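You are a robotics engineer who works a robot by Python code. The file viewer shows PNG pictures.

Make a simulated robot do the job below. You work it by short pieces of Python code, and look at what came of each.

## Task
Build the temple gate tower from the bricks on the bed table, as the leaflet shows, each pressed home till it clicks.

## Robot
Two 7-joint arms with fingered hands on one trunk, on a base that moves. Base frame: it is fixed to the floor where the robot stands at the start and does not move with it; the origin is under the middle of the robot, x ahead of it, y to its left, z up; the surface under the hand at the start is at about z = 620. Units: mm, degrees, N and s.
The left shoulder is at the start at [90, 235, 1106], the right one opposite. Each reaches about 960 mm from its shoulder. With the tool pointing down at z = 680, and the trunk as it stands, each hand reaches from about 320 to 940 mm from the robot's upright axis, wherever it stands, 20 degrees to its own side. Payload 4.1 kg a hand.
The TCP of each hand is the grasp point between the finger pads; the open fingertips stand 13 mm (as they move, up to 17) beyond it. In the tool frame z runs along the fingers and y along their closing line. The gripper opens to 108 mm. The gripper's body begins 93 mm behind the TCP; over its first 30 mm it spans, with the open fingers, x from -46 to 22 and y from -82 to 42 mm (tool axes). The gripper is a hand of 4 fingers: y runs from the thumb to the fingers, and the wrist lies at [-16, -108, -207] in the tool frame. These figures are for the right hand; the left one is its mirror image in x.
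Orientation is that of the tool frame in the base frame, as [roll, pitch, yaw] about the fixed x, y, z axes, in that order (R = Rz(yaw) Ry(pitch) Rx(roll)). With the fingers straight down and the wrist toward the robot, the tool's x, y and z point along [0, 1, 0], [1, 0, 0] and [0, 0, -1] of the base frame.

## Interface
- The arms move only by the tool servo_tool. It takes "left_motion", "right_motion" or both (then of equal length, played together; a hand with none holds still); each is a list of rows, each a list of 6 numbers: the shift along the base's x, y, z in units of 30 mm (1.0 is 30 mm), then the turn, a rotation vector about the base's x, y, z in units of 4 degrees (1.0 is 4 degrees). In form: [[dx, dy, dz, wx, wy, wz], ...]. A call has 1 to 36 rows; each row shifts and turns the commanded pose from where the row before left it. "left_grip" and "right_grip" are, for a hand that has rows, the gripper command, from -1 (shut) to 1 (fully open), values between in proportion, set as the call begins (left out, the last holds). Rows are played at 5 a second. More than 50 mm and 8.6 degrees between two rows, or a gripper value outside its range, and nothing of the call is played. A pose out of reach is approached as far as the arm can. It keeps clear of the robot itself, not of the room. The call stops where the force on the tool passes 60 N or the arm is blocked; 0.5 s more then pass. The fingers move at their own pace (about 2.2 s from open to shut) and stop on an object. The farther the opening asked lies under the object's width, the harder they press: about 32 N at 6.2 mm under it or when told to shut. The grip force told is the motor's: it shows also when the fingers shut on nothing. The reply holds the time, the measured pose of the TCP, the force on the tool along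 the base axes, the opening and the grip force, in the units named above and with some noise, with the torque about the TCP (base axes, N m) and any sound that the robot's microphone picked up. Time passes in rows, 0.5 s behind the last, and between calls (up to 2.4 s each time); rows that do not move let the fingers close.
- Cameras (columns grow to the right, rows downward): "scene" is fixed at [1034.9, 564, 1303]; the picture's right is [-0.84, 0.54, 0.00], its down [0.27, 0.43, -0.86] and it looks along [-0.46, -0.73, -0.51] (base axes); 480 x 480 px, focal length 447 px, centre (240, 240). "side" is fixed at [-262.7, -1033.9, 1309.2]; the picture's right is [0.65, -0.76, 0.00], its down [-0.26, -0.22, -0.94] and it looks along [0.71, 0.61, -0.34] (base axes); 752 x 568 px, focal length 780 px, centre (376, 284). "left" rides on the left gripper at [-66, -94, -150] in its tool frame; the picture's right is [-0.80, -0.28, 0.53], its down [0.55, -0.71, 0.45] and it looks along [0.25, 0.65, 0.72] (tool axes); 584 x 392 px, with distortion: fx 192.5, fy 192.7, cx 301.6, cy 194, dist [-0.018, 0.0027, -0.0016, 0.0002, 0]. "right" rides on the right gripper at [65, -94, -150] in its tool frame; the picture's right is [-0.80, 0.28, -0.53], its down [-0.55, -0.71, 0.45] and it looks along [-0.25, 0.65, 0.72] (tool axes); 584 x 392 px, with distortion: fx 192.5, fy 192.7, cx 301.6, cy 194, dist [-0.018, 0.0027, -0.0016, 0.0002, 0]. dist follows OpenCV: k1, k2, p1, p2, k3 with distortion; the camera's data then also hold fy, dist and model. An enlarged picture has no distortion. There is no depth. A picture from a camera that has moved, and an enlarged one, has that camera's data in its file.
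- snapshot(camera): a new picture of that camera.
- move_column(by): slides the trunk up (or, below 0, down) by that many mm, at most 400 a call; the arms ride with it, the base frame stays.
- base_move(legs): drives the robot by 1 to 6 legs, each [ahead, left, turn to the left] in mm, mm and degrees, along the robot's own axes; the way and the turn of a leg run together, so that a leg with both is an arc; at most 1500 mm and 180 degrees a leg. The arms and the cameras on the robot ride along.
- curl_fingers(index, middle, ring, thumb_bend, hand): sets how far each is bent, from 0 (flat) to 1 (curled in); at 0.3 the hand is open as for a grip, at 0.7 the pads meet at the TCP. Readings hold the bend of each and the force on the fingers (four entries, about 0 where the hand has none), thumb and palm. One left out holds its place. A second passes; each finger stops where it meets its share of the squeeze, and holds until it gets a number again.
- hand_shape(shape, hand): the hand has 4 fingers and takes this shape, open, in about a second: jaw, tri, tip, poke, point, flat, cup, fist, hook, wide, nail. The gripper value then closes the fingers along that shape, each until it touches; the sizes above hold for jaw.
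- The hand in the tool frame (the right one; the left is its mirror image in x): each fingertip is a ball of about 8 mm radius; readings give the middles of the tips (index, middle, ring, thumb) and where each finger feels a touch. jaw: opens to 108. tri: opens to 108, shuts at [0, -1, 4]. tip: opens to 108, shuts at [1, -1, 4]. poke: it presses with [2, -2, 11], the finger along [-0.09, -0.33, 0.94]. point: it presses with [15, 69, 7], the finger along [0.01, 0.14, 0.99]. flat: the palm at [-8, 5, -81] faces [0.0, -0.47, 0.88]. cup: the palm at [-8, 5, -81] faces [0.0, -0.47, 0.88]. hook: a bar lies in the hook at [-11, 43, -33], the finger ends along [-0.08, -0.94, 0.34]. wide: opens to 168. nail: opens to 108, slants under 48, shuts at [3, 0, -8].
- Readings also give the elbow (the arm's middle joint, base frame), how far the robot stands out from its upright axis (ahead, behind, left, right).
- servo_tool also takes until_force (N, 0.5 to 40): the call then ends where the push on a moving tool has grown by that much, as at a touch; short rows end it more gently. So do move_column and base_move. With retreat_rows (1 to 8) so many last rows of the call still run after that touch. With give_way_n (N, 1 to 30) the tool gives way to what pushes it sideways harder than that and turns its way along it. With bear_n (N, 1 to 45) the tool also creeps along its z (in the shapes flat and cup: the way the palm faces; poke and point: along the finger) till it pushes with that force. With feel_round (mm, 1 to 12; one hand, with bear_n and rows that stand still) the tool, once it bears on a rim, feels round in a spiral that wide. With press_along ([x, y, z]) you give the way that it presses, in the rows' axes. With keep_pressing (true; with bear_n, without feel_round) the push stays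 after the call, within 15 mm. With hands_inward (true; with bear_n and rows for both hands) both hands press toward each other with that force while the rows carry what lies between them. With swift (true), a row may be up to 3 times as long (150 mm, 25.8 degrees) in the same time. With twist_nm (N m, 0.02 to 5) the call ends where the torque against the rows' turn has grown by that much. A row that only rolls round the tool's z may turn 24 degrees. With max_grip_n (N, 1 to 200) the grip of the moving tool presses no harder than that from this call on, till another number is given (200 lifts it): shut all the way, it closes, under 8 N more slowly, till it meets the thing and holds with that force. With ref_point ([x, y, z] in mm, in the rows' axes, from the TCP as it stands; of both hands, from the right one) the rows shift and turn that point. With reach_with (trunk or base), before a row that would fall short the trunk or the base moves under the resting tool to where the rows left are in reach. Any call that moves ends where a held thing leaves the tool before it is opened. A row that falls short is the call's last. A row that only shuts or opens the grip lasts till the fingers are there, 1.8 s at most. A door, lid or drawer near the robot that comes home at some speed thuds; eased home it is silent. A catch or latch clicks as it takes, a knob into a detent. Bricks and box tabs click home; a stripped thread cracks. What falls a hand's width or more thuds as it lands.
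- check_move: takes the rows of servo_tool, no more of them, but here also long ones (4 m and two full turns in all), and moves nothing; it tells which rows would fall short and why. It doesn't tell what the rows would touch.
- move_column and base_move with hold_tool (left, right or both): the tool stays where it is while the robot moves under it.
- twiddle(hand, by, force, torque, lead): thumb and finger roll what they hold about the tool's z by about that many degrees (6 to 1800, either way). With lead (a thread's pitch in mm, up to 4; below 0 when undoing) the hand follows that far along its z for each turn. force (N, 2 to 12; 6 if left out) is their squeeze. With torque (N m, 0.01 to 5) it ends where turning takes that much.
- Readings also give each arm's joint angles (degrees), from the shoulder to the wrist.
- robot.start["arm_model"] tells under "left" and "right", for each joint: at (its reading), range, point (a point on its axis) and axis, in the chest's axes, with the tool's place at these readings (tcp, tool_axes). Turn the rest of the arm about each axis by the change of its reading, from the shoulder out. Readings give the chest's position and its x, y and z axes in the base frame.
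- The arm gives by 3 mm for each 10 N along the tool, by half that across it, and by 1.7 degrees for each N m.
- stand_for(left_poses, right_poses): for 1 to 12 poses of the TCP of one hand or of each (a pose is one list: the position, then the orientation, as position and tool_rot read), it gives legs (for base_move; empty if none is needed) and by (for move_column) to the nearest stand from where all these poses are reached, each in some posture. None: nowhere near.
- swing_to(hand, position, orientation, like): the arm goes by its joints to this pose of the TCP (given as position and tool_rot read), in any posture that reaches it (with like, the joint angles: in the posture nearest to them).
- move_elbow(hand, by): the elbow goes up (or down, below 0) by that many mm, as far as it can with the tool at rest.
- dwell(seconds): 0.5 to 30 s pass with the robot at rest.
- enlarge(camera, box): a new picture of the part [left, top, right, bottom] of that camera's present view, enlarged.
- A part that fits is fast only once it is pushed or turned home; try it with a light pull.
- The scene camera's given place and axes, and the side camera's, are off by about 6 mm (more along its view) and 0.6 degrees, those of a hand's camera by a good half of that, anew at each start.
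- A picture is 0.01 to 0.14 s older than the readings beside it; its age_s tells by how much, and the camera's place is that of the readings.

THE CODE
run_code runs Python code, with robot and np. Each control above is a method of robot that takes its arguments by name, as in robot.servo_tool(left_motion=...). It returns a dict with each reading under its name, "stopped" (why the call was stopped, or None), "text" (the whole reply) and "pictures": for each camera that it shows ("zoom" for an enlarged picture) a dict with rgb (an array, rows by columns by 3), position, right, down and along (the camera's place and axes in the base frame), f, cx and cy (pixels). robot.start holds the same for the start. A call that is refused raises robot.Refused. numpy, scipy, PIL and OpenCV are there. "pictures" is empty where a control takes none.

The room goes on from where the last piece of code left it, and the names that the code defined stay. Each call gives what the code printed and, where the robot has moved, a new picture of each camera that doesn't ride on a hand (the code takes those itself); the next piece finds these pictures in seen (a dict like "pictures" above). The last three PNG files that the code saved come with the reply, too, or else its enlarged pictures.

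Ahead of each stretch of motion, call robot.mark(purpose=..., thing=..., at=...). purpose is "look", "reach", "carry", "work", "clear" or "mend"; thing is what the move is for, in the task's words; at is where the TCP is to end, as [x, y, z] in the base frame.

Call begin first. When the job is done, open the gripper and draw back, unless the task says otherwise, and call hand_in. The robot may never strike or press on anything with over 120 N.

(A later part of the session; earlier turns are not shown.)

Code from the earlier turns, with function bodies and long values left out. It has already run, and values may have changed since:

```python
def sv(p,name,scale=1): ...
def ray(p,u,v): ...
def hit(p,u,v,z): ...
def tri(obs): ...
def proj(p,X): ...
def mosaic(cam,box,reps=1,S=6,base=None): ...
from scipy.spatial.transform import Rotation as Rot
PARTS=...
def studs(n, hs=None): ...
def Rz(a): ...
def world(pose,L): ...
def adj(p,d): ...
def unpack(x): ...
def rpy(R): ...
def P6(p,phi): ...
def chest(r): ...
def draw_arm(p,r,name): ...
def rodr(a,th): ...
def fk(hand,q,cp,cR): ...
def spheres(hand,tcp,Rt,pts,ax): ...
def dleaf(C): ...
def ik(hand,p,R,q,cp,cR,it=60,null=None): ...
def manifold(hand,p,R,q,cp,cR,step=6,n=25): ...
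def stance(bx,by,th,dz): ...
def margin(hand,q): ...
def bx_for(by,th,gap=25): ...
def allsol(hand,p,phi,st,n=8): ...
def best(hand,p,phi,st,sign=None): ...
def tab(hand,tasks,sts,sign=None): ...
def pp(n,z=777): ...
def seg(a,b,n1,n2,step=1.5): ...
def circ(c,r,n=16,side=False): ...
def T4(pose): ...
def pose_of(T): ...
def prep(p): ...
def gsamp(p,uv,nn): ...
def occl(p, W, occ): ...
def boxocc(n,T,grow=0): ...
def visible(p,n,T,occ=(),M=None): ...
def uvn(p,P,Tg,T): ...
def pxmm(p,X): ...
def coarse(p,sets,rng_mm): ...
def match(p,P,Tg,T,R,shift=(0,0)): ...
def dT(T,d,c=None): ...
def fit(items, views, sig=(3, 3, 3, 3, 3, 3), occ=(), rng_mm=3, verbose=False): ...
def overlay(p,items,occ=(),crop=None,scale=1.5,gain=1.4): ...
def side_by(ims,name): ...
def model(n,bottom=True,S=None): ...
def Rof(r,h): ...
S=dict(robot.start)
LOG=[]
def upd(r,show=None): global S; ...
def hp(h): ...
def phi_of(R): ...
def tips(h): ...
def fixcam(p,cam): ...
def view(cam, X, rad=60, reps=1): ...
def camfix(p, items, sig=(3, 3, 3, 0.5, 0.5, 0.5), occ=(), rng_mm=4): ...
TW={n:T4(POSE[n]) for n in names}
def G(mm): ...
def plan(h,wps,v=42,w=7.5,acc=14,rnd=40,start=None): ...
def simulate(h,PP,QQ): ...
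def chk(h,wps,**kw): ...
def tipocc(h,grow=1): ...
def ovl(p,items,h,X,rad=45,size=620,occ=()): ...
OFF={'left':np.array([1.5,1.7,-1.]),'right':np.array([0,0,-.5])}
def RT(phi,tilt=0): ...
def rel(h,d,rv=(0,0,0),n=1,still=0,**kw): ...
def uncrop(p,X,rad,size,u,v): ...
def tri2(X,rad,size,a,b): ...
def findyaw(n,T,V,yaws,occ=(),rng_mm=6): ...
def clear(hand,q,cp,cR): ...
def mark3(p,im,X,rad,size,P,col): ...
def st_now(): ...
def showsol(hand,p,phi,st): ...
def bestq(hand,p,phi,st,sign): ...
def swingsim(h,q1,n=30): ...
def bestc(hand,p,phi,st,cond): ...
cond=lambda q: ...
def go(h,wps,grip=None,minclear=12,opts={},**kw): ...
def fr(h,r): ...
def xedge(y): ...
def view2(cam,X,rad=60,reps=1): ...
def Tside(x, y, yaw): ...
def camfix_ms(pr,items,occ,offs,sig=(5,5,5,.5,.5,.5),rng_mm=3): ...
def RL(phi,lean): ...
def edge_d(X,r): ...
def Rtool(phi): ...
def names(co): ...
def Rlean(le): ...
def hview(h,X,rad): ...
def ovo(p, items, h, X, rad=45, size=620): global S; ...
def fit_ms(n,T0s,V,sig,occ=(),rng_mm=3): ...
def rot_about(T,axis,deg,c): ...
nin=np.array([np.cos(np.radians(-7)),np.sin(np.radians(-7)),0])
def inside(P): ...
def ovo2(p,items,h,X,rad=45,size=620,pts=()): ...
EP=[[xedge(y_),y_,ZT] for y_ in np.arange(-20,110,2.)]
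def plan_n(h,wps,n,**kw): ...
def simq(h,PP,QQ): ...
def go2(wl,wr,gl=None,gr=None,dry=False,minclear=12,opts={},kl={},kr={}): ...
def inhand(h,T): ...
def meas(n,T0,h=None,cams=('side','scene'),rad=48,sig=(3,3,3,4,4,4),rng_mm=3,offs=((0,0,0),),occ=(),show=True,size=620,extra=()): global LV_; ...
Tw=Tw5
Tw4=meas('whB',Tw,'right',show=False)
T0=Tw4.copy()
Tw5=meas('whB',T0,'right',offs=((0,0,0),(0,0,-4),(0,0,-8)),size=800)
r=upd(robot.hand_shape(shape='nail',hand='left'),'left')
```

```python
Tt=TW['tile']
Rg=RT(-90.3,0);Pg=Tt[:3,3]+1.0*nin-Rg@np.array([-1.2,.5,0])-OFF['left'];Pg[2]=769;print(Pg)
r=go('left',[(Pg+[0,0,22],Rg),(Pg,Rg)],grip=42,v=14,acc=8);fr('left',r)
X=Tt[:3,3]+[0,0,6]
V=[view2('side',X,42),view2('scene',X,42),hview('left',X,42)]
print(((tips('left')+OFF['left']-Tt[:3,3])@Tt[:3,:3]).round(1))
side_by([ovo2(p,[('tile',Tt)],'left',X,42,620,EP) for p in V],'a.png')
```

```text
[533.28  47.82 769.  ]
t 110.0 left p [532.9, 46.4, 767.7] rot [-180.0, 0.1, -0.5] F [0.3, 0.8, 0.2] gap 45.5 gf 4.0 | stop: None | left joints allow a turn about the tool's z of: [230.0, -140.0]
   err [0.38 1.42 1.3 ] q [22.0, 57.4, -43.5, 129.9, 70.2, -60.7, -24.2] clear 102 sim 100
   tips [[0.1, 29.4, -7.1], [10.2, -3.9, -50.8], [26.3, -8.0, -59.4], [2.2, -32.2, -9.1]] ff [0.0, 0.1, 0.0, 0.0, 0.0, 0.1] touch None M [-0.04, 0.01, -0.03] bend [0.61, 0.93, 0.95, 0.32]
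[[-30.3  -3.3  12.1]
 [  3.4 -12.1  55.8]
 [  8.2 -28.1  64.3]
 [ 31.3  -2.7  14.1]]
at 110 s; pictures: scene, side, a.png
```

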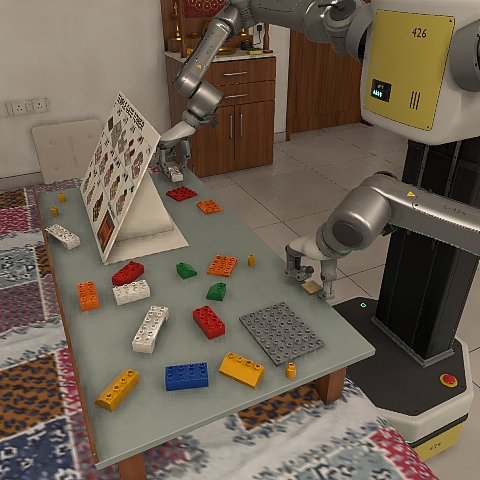

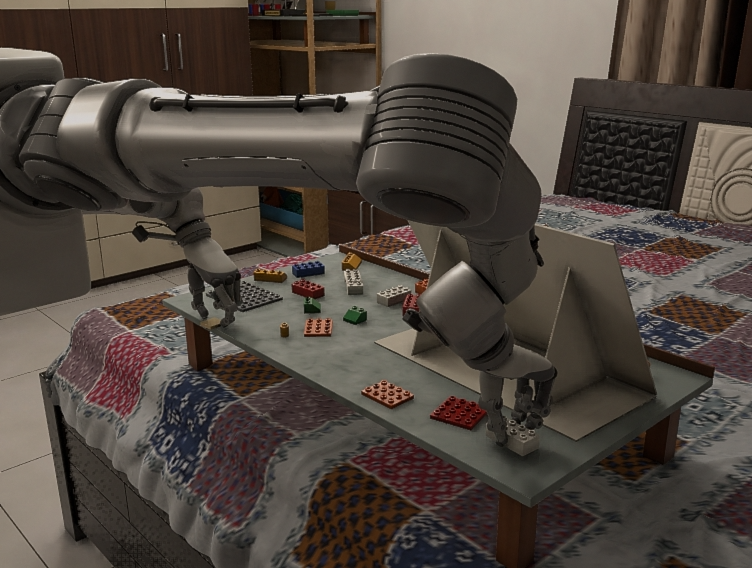

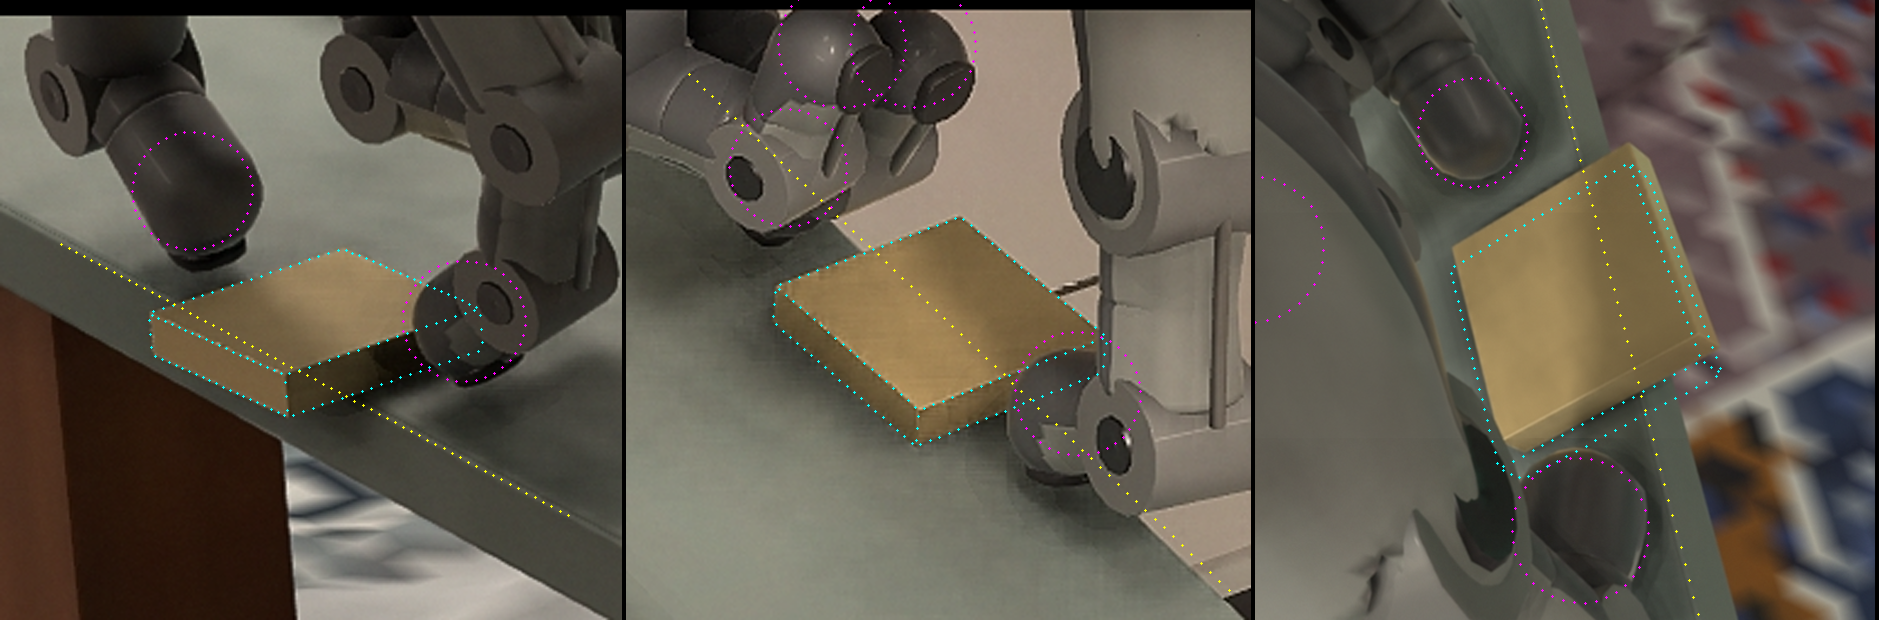

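```python
r=rel('left',(-2.5,0,-1.5),n=1)
r=rel('left',(0,0,-4),n=5,still=2,until_force=2);fr('left',r)
print(((tips('left')+OFF['left']-Tt[:3,3])@Tt[:3,:3]).round(1))
V=[view2('side',X,42),view2('scene',X,42),hview('left',X,42)]
side_by([ovo2(p,[('tile',Tt)],'left',X,42,620,EP) for p in V],'a.png')
```

```text
t 110.7 left p [530.6, 46.0, 765.8] rot [-180.0, 0.1, -0.5] F [-0.4, 0.3, 1.1] gap 36.3 gf 0.0 | stop: None | left joints allow a turn about the tool's z of: [230.0, -140.0]
t 112.6 left p [531.4, 46.7, 763.6] rot [179.8, 0.1, -0.4] F [0.0, -0.1, 4.4] gap 43.7 gf 0.1 | stop: None | left joints allow a turn about the tool's z of: [230.0, -150.0]
   tips [[-1.4, 29.3, -7.7], [10.7, -4.4, -50.2], [26.8, -7.9, -60.5], [1.0, -30.0, -8.2]] ff [0.5, 0.1, 0.0, 0.0, 0.2, 0.1] touch [[-4.2, 26.8, -0.8], None, None, None] M [0.01, 0.05, 0.04] bend [0.61, 0.93, 0.95, 0.3]
[[-30.   -0.3   8.7]
 [  4.3 -11.1  51. ]
 [  8.6 -27.   61.3]
 [ 29.3  -0.1   9. ]]
at 113 s; pictures: scene, side, a.png
```

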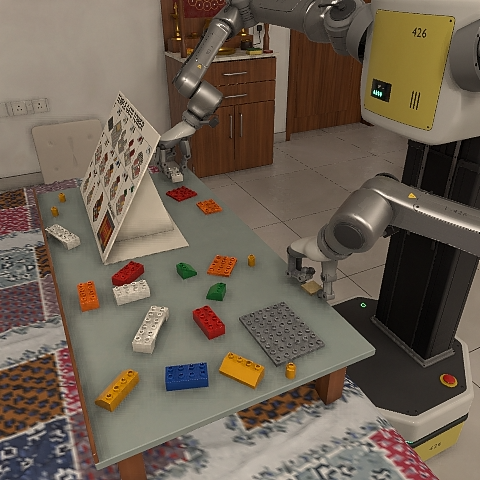

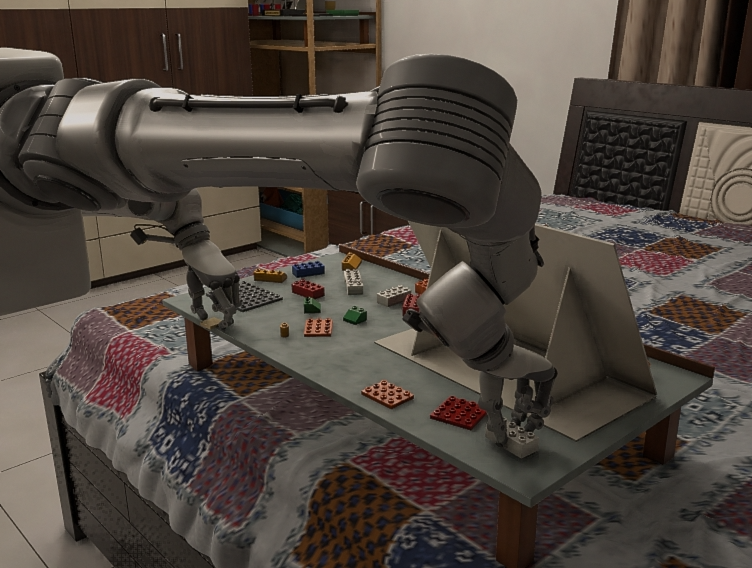

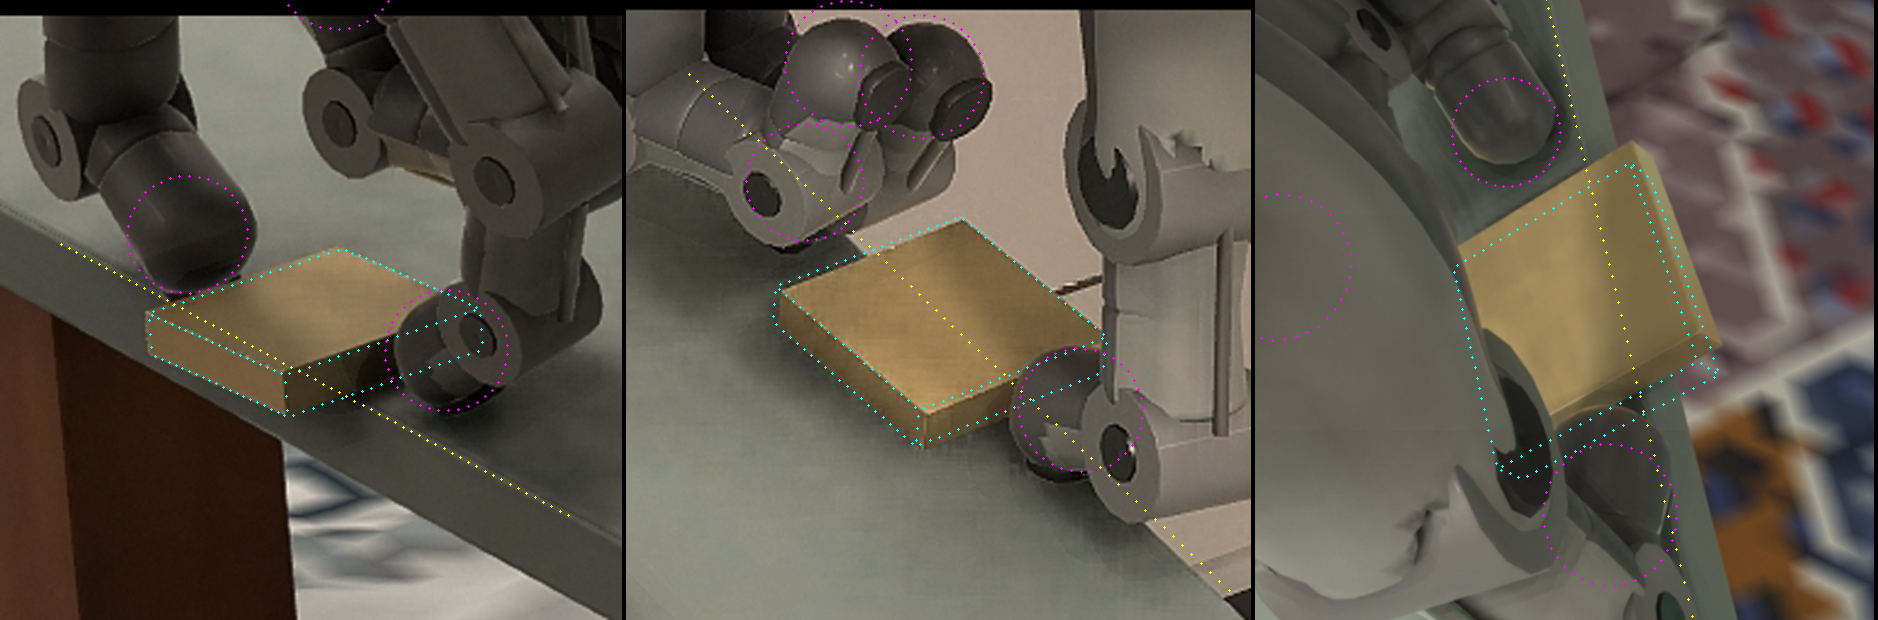

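```python
robot.mark(purpose='reach',thing='tile',at=[531,47,764])
r=rel('left',(0,0,0),n=1,still=3,left_grip=G(26),max_grip_n=3);fr('left',r);print('right',S['right_finger forces'],S['right_grip_force'])
Tt2=meas('tile',Tt,'left',cams=('side','scene','left'),rad=42,sig=(3,3,1,3,3,4));print(inside(Tt2[:3,3]))
```

```text
t 113.9 left p [531.6, 46.6, 763.1] rot [179.9, 0.1, -0.4] F [1.1, -0.3, 4.2] gap 28.0 gf 2.8 | stop: None | left joints allow a turn about the tool's z of: [230.0, -150.0]
   tips [[-2.3, 20.7, -9.3], [8.9, -3.9, -56.0], [27.0, -7.6, -63.6], [-0.1, -21.0, -8.7]] ff [0.8, 0.0, 0.0, 0.0, 0.4, 0.0] touch [[-2.3, 17.0, -1.0], None, None, [3.9, -15.2, -2.5]] M [0.0, 0.02, 0.05] bend [0.7, 0.96, 0.98, 0.31]
right [10.0, 8.7, 0.0, 0.1, 18.9, 0.0] 19.9
   tile at [532.38  47.76 762.13] rpy [ 0.1  0.1 85. ] inl 0.75 n 146
   tips in part [[-20.6, -0.2, 9.7], [4.8, -9.4, 56.4], [21.1, 1.0, 9.1]]
4.734840950429555
at 114 s; pictures: scene, side, a.png
```

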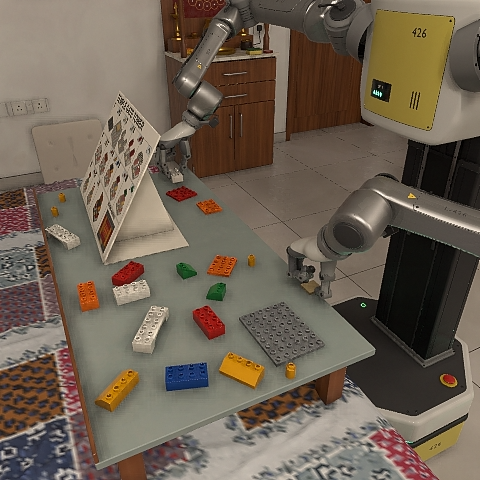

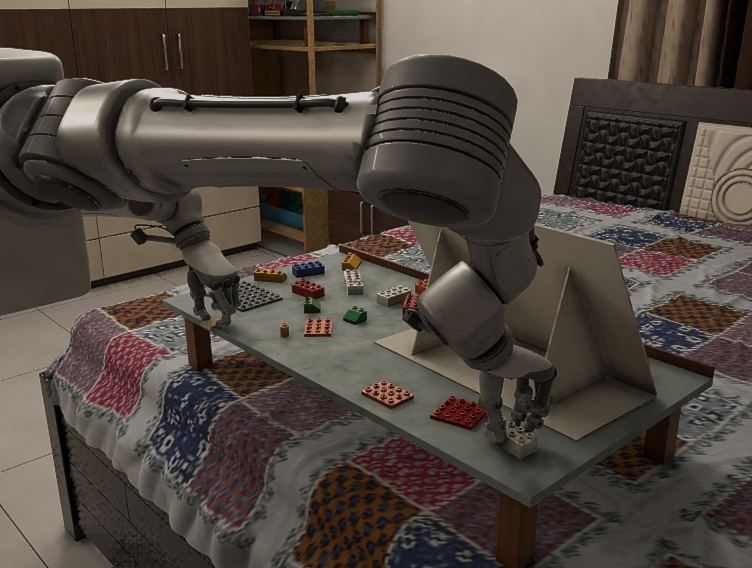

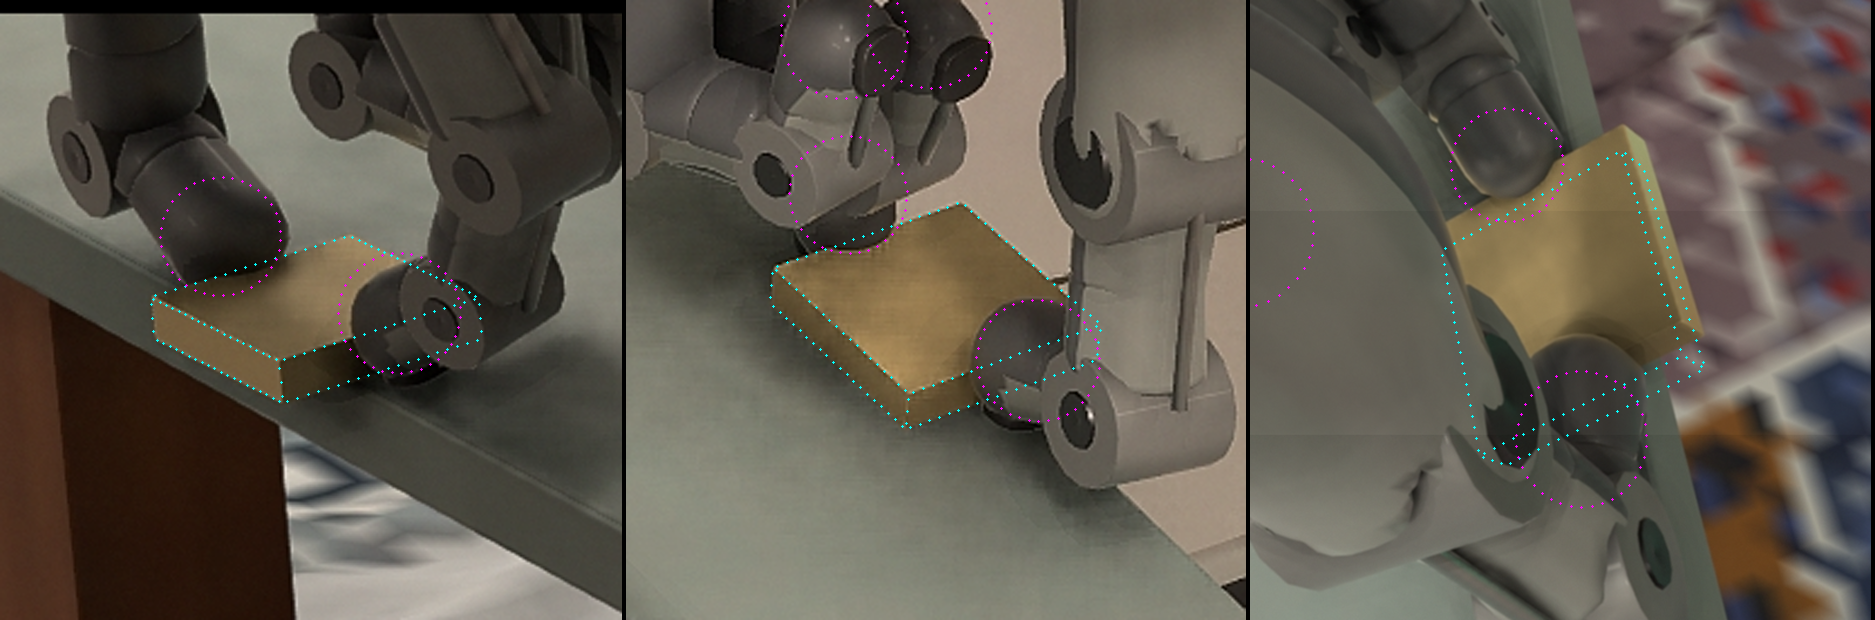

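```python
Tt=Tt2;TW['tile']=Tt
robot.mark(purpose='carry',thing='tile',at=[545,47,772])
rows=[[2/30,0,1.5/30,0,0,0],[4/30,0,3/30,0,0,0],[6/30,0,4.5/30,0,0,0]]
r=upd(robot.servo_tool(left_motion=rows),'left');fr('left',r);print('right',S['right_finger forces'],S['right_grip_force'])
T0=Tt.copy();T0[:3,3]+=[12,0,6]
Tt2=meas('tile',T0,'left',cams=('side','scene','left'),rad=42,sig=(3,3,3,5,5,4),offs=((0,0,0),(0,0,-3),(0,0,-6),(-5,0,-6),(-10,0,-6)));print(inside(Tt2[:3,3]))
```

```text
t 115.0 left p [540.8, 47.5, 771.2] rot [180.0, 0.2, -0.6] F [-0.5, -0.6, -0.8] gap 24.5 gf 1.2 | stop: None | left joints allow a turn about the tool's z of: [230.0, -140.0]
   tips [[-2.3, 20.5, -8.8], [9.1, -4.3, -56.3], [27.1, -6.8, -64.5], [-0.2, -20.0, -9.4]] ff [0.7, 0.1, 0.0, 0.0, 0.7, 0.1] touch [[3.4, 17.7, -1.2], None, None, [5.0, -13.9, -0.7]] M [-0.01, 0.01, 0.02] bend [0.7, 0.96, 0.98, 0.3]
right [10.9, 10.0, 0.0, 0.1, 20.7, 0.0] 20.2
   tile at [543.35  47.7  768.07] rpy [-1.2 -0.1 86.1] inl 0.69 n 147
   tips in part [[-19.5, 1.9, 11.4], [6.0, -9.3, 58.6], [21.0, 2.1, 11.9]]
15.625314921075208
at 115 s; pictures: scene, side, a.png
```

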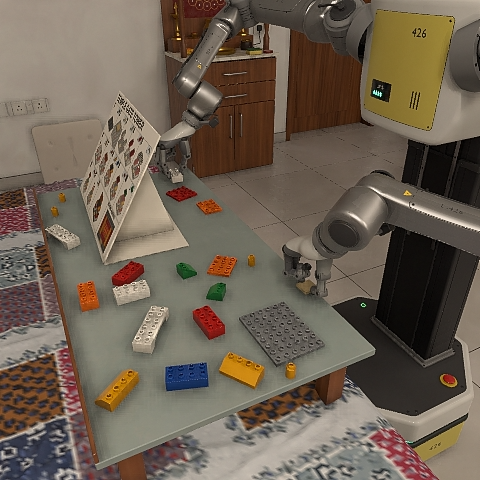

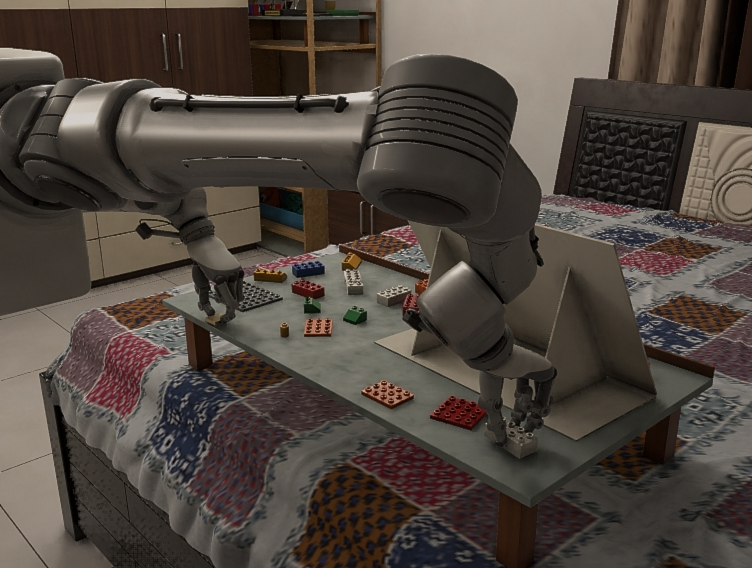

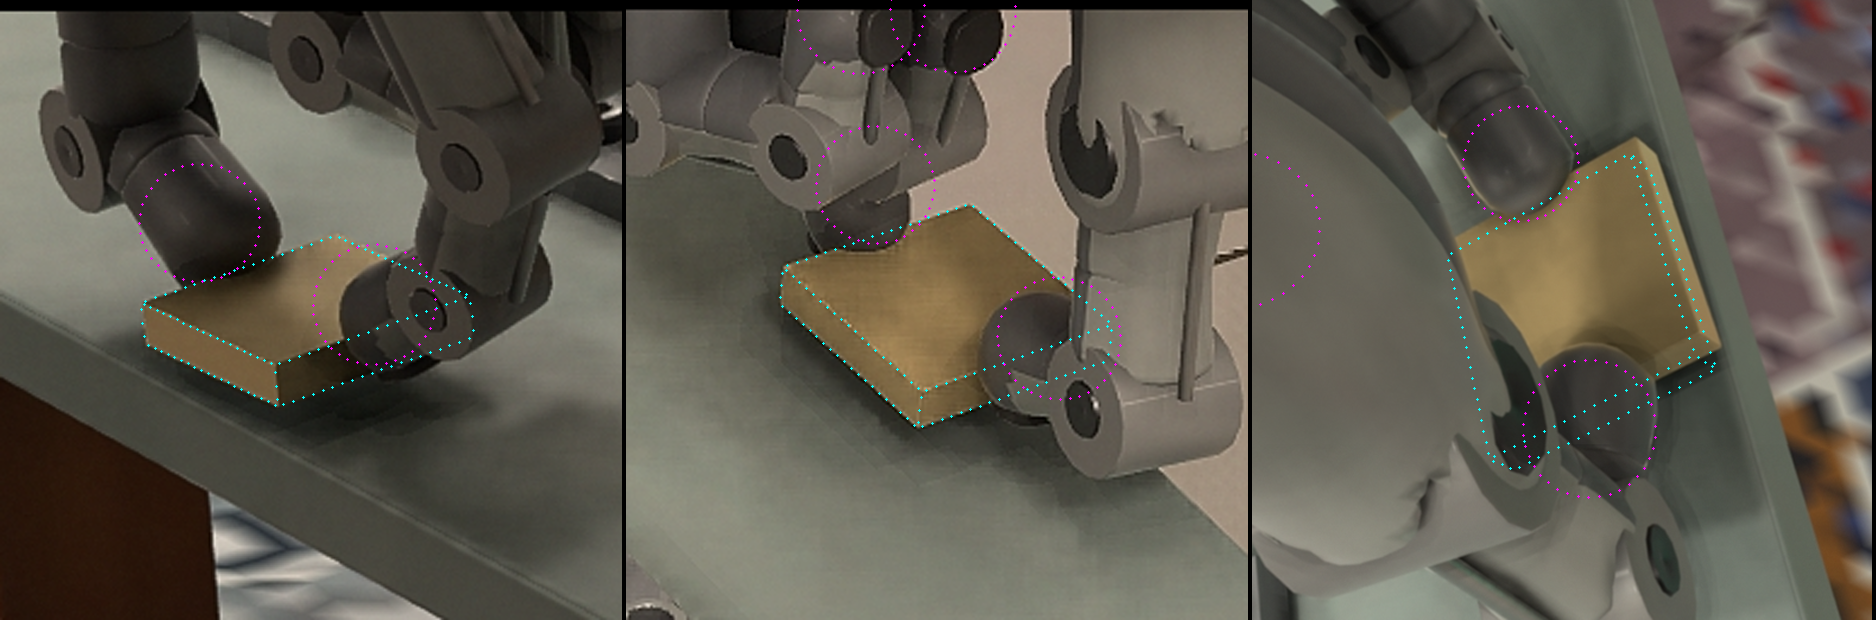

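```python
def seat(u,v,z,yaw=0,Tb_=None):
    B=TW['base'] if Tb_ is None else Tb_
    L=np.eye(4);L[:3,:3]=Rz(yaw);L[:3,3]=[u,v,z];return B@L
def toolfor(h,Tnow,Tgoal):
    p,R=hp(h);D=Tgoal@np.linalg.inv(Tnow)
    return D[:3,:3]@(p+OFF[h])+D[:3,3]-OFF[h],D[:3,:3]@R
def relpose(T,B):
    L=np.linalg.inv(B)@T;return np.r_[L[:3,3],Rot.from_matrix(L[:3,:3]).as_euler('xyz',degrees=True)].round(2)
Tg=seat(0,32,6.4+4.2+5);Pg,Rg=toolfor('left',Tt2,Tg);p0,R0=hp('left')
robot.mark(purpose='carry',thing='tile',at=[float(a) for a in Pg-[0,0,6]])
r=go('left',[(p0+[8,6,16],None),(Pg+[-6,-5,7],Rg),(Pg,Rg)],v=24,acc=8);fr('left',r);print('right',S['right_finger forces'],S['right_grip_force'])
Tt2=meas('tile',Tg,'left',cams=('side','scene','left'),rad=60,sig=(3,3,3,5,5,4),offs=((0,0,0),(0,0,-2),(2,0,0),(-2,0,0)),show=False)
def meas_base(occ=(),items=(),cams=('side','scene'),sig=(2,2,.3,.2,.2,2),rng_mm=2,rad=85):
    B=TW['base'];X=B[:3,3]+[0,0,8];Vs=[view2(c_,X,rad) for c_ in cams]
    Ts,d,info=fit([('base',B)]+list(items),Vs,sig=sig,occ=occ,rng_mm=rng_mm);print('   base',pose_of(Ts[0]),'d',d.round(2),'inl %.2f n %d'%(info['inl'],info['n']));return Ts[0],Vs
B,Vb=meas_base(occ=tipocc('left')+[boxocc('tile',Tt2,1)])
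print(relpose(Tt2,B))
side_by([ovo(p,[('tile',Tt2),('base',B)],'left',Tt2[:3,3],55,620) for p in LV_],'a.png')
```

```text
t 117.2 left p [628.8, 115.3, 780.8] rot [179.9, 1.0, -1.5] F [0.2, 0.1, 1.0] gap 24.3 gf 0.6 | stop: None | left joints allow a turn about the tool's z of: [170.0, -130.0]
   err [-2.61  1.19 -0.03] q [29.2, 60.5, -38.7, 112.1, 90.4, -63.9, -43.7] clear 112 sim 102
   tips [[-1.7, 21.4, -8.5], [8.8, -3.1, -51.9], [26.8, -7.4, -61.2], [-0.2, -20.0, -9.4]] ff [0.7, 0.0, 0.0, 0.0, 0.7, 0.1] touch [[3.2, 17.2, -1.7], None, None, [4.1, -14.1, -1.2]] M [-0.04, -0.01, -0.03] bend [0.7, 0.94, 0.96, 0.3]
right [10.9, 9.8, 0.0, 0.0, 20.7, 0.0] 19.9
   tile at [631.23 116.26 773.55] rpy [-1.6  0.2 85.6] inl 0.45 n 126
   tips in part [[-21.2, 0.9, 15.2], [3.8, -10.3, 58.1], [20.2, 1.4, 16.1]]
   base [660.51 113.82 761.96  84.9 ] d [-0.02 -0.01 -0.06 -0.01 -0.02 -0.01] inl 0.69 n 2555
[-0.17 29.38 11.6  -1.58  0.19  0.7 ]
at 117 s; pictures: scene, side, a.png
```

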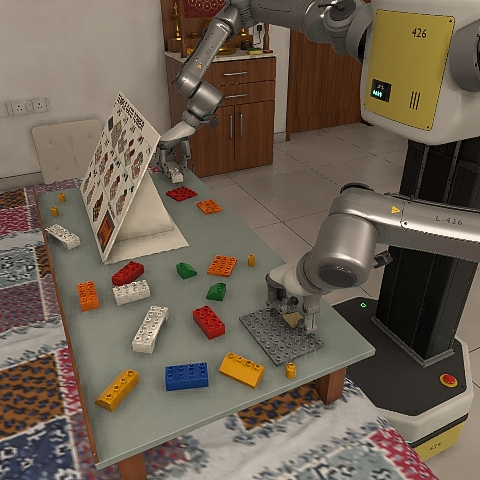

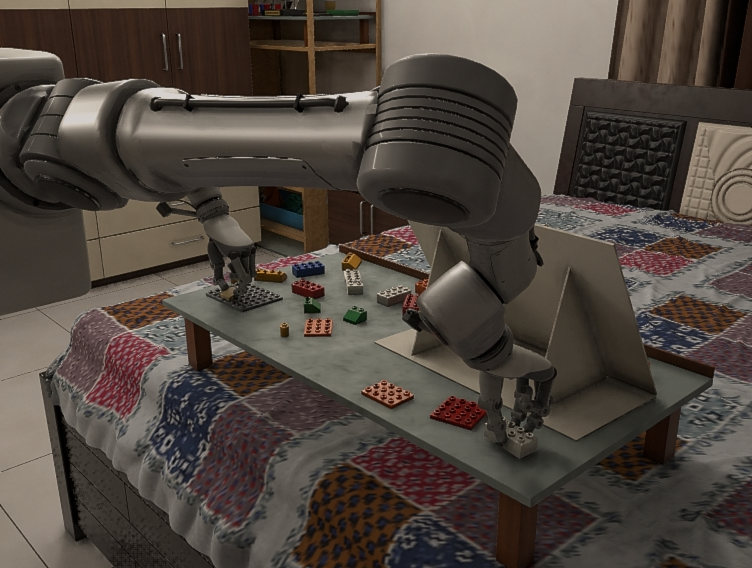

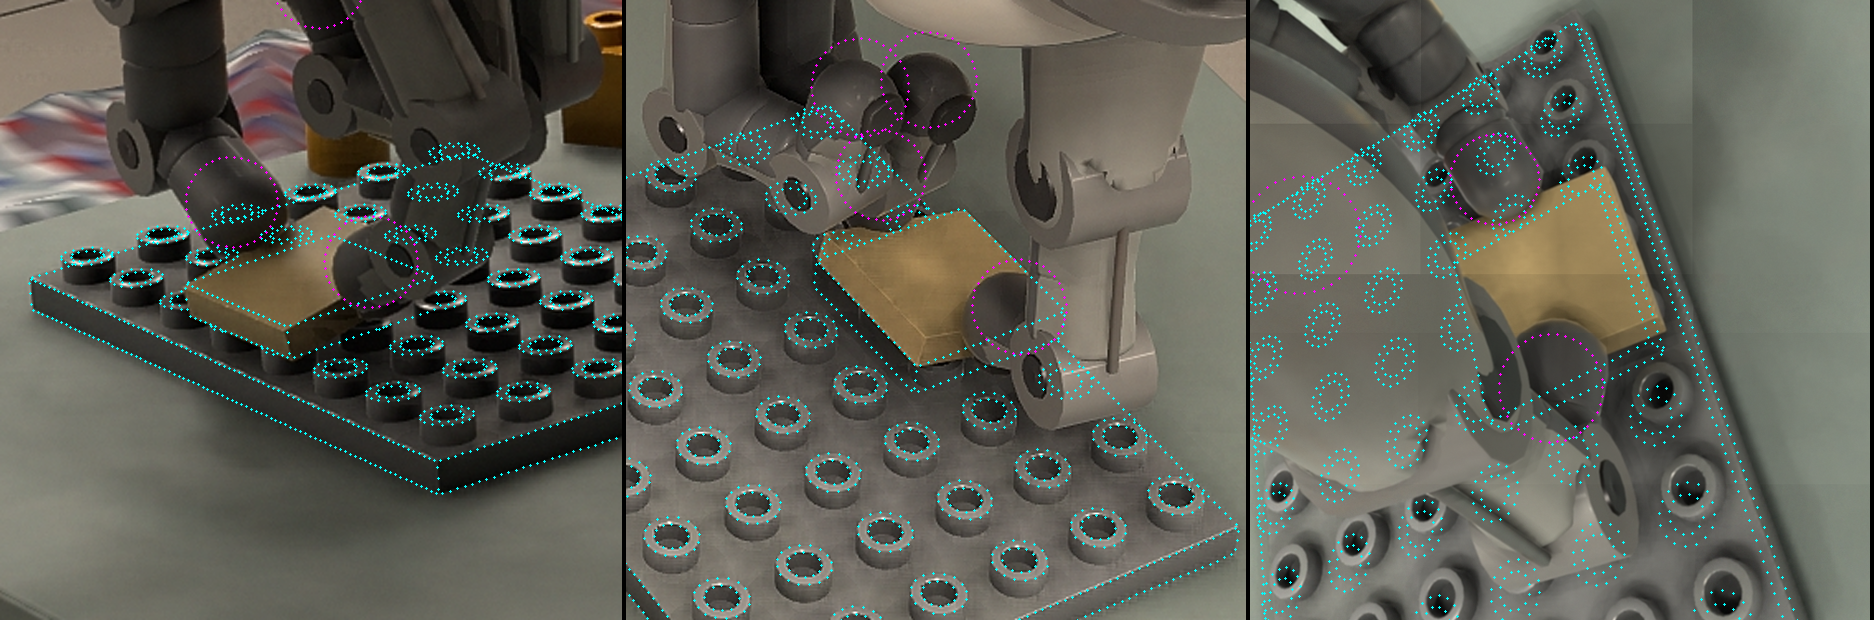

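```python
Vt=[p for p in LV_ if p['cam'] in('side','scene')]
tp=tips('left')+OFF['left'];mid=(tp[0]+tp[3])/2-[0,0,10]
T0s=[]
for a_ in(-20,-14,-8,8,14):
    for dz in(-2,0):
        U=rot_about(Tg,Tg[:3,0],a_,Tg[:3,3]);U[2,3]+=dz;T0s.append(U)
Tt2,info=fit_ms('tile',T0s,Vt,(3,3,3,5,5,4),tipocc('left'));print(info,relpose(Tt2,B))
side_by([ovo(p,[('tile',Tt2)],'left',Tt2[:3,3],35,620) for p in LV_],'a.png')
```

```text
{'n': 148, 'med': 0.08125322492784504, 'inl': 0.8220858895705522} [ -0.13  29.18  14.25 -13.55  -0.     0.62]
at 117 s; pictures: a.png
```

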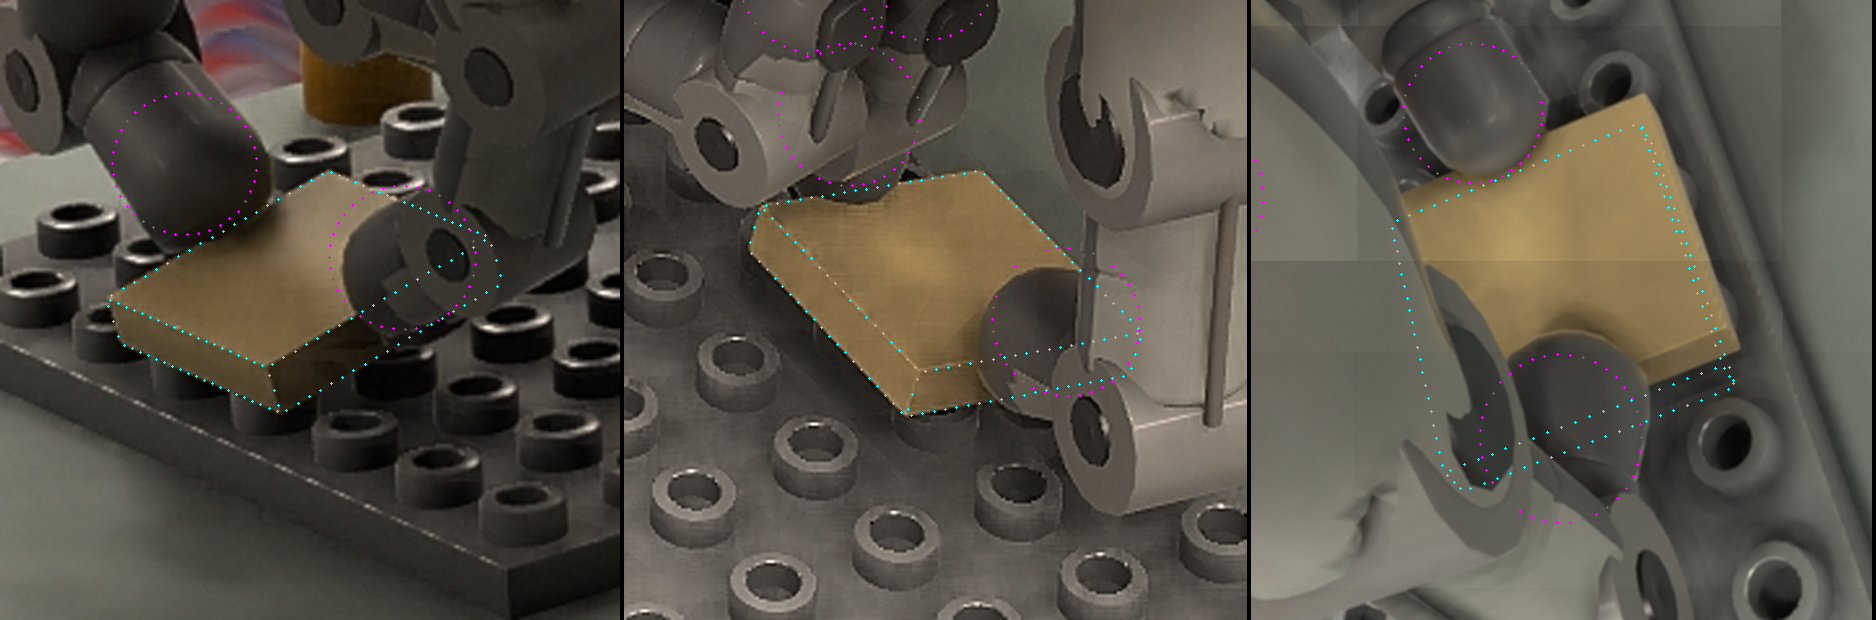

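```python
TW['base']=B;Rb=B[:3,:3]
r=rel('left',Rb@[0.1,2.7,-2.5],rv=(0,0,-.6),n=1)
r=rel('left',(0,0,-4.0),n=2,still=1,until_force=2);fr('left',r);print('right',S['right_finger forces'],S['right_grip_force'])
def meas_rel(n,u,v,z,yaw,h,tilts=((0,0),),dzs=(0,),rad=40,cams=('side','scene'),sig=(3,3,3,5,5,4),occ=(),size=620,show=True):
    Tg=seat(u,v,z,yaw);X=Tg[:3,3]+[0,0,PARTS[n][2]*.6]
    Vs=[view2(c_,X,rad) if c_ in('side','scene') else hview(c_,X,rad) for c_ in cams]
    T0s=[]
    for a_,b_ in tilts:
        for dz in dzs:
            U=rot_about(rot_about(Tg,Rb[:,0],a_+1e-9,Tg[:3,3]),Rb[:,1],b_+1e-9,Tg[:3,3]);U[2,3]+=dz;T0s.append(U)
    oc=list(occ)
    for h_ in ([h] if isinstance(h,str) else (h or [])): oc+=tipocc(h_)
    U,info=fit_ms(n,T0s,[p for p in Vs if p['cam'] in('side','scene')],sig,oc)
    L=np.linalg.inv(seat(u,v,z))@U@np.linalg.inv(T4([0,0,0,yaw]));e=np.r_[L[:3,3],Rot.from_matrix(L[:3,:3]).as_euler('xyz',degrees=True)]
    print('  ',n,'off seat (u,v,z,rx,ry,rz)',e.round(2),'inl %.2f n %d'%(info['inl'],info['n']))
    h0=h if isinstance(h,str) else None
    if show: side_by([ovo(p,[(n,U)],h0,X,rad,size) if h0 else ovl(p,[(n,U)],None,X,rad,size) for p in Vs],'a.png')
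    global LV_;LV_=Vs
    return U
Tt2=meas_rel('tile',0,32,6.4,0,'left',tilts=((0,0),(-7,0),(-14,0)),dzs=(1,3,5),rad=35,cams=('side','scene','left'))
```

```text
t 117.9 left p [624.8, 115.1, 778.4] rot [179.7, 1.0, -2.1] F [0.8, -0.4, 0.3] gap 24.3 gf 0.9 | stop: None | left joints allow a turn about the tool's z of: [170.0, -130.0]
t 119.1 left p [626.5, 117.0, 775.5] rot [179.8, 1.1, -2.1] F [0.8, 0.3, -0.4] gap 24.3 gf 0.9 | stop: stopped in row 3 (left hand): the force on the tool changed by as much as was asked; the commanded pose now lies on the row's line, as far along as the tool got | left joints allow a turn about the tool's z of: [170.0, -160.0] stopped in row 3 (left hand): the force on the tool changed by as much as was asked; the commanded pose now lies on the row's line, as far along as the tool got
   tips [[-1.7, 21.4, -8.5], [8.8, -3.1, -51.9], [26.8, -7.4, -61.2], [-0.2, -20.0, -9.4]] ff [1.0, 0.0, 0.0, 0.0, 0.9, 0.0] touch [[1.1, 16.7, -3.3], None, None, [2.1, -13.7, -3.5]] M [0.01, 0.01, 0.02] bend [0.69, 0.94, 0.96, 0.3]
right [11.0, 9.8, 0.0, 0.0, 20.8, 0.1] 20.1
   tile off seat (u,v,z,rx,ry,rz) [ 0.2   1.21  3.5  -0.84  0.38  0.08] inl 0.80 n 150
at 119 s; pictures: scene, side, a.png
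```

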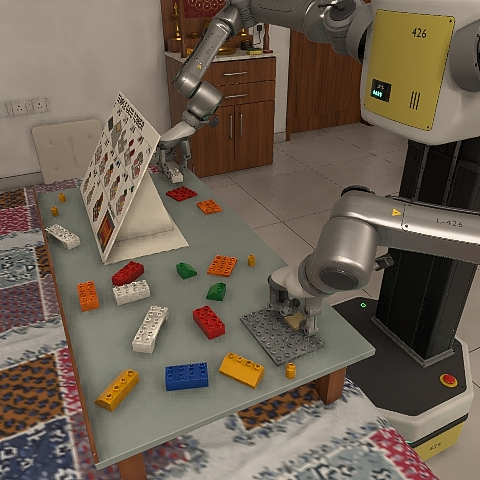

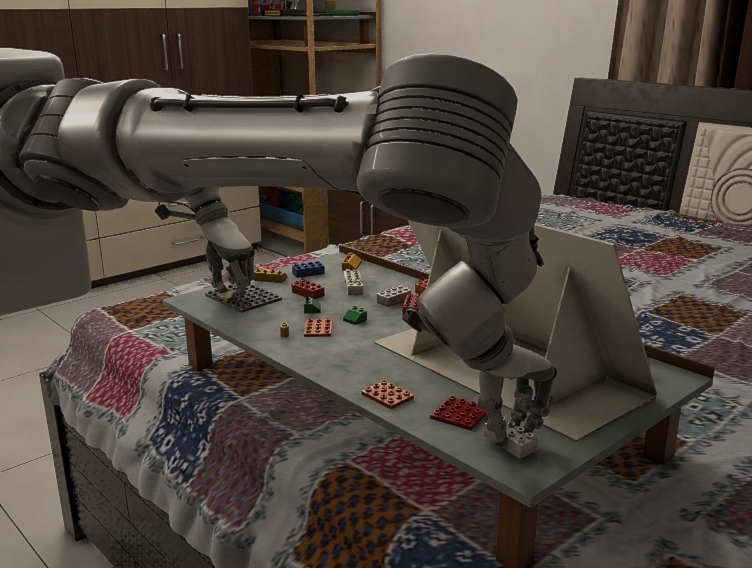

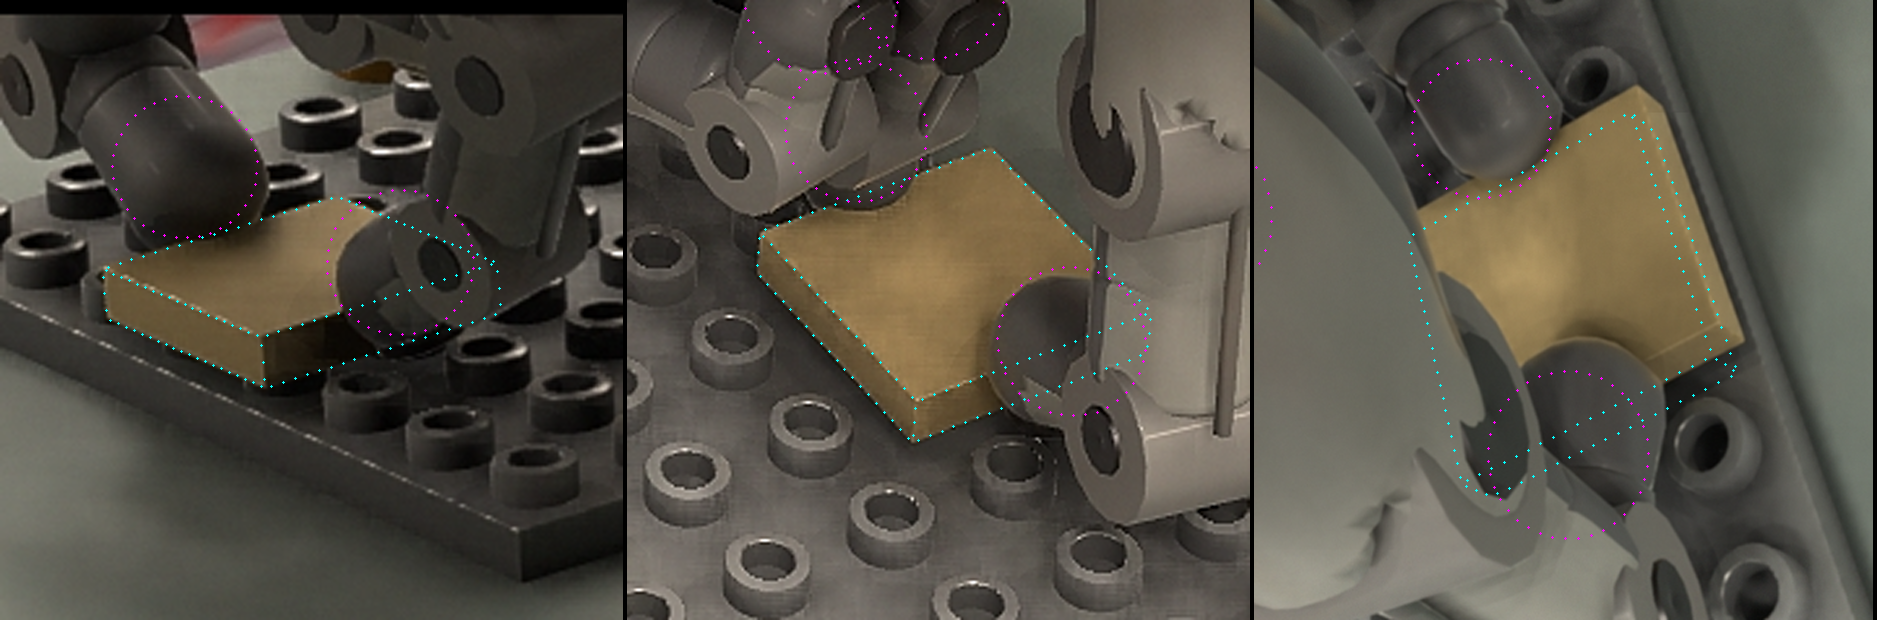

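```python
r=rel('left',Rb@[-.2,-1.1,-2.0],n=2);fr('left',r)
Tt2=meas_rel('tile',0,32,6.4,0,'left',tilts=((0,0),),dzs=(1,2,3.5),rad=35,cams=('side','scene','left'))
```

```text
t 120.0 left p [626.5, 115.8, 774.4] rot [179.8, 1.0, -2.0] F [-0.2, 0.1, 3.4] gap 24.7 gf 0.2 | stop: None | left joints allow a turn about the tool's z of: [170.0, -160.0]
   tips [[-1.7, 21.4, -8.5], [8.8, -3.1, -51.9], [26.8, -7.4, -61.2], [-0.2, -20.0, -9.4]] ff [2.0, 0.1, 0.1, 0.1, 2.3, 0.0] touch [[-0.3, 17.1, -4.3], None, None, [0.7, -13.8, -3.9]] M [-0.02, -0.03, 0.01] bend [0.69, 0.94, 0.96, 0.29]
   tile off seat (u,v,z,rx,ry,rz) [-0.03  1.05  3.33 -0.09  0.25  0.1 ] inl 0.79 n 149
at 120 s; pictures: scene, side, a.png
```

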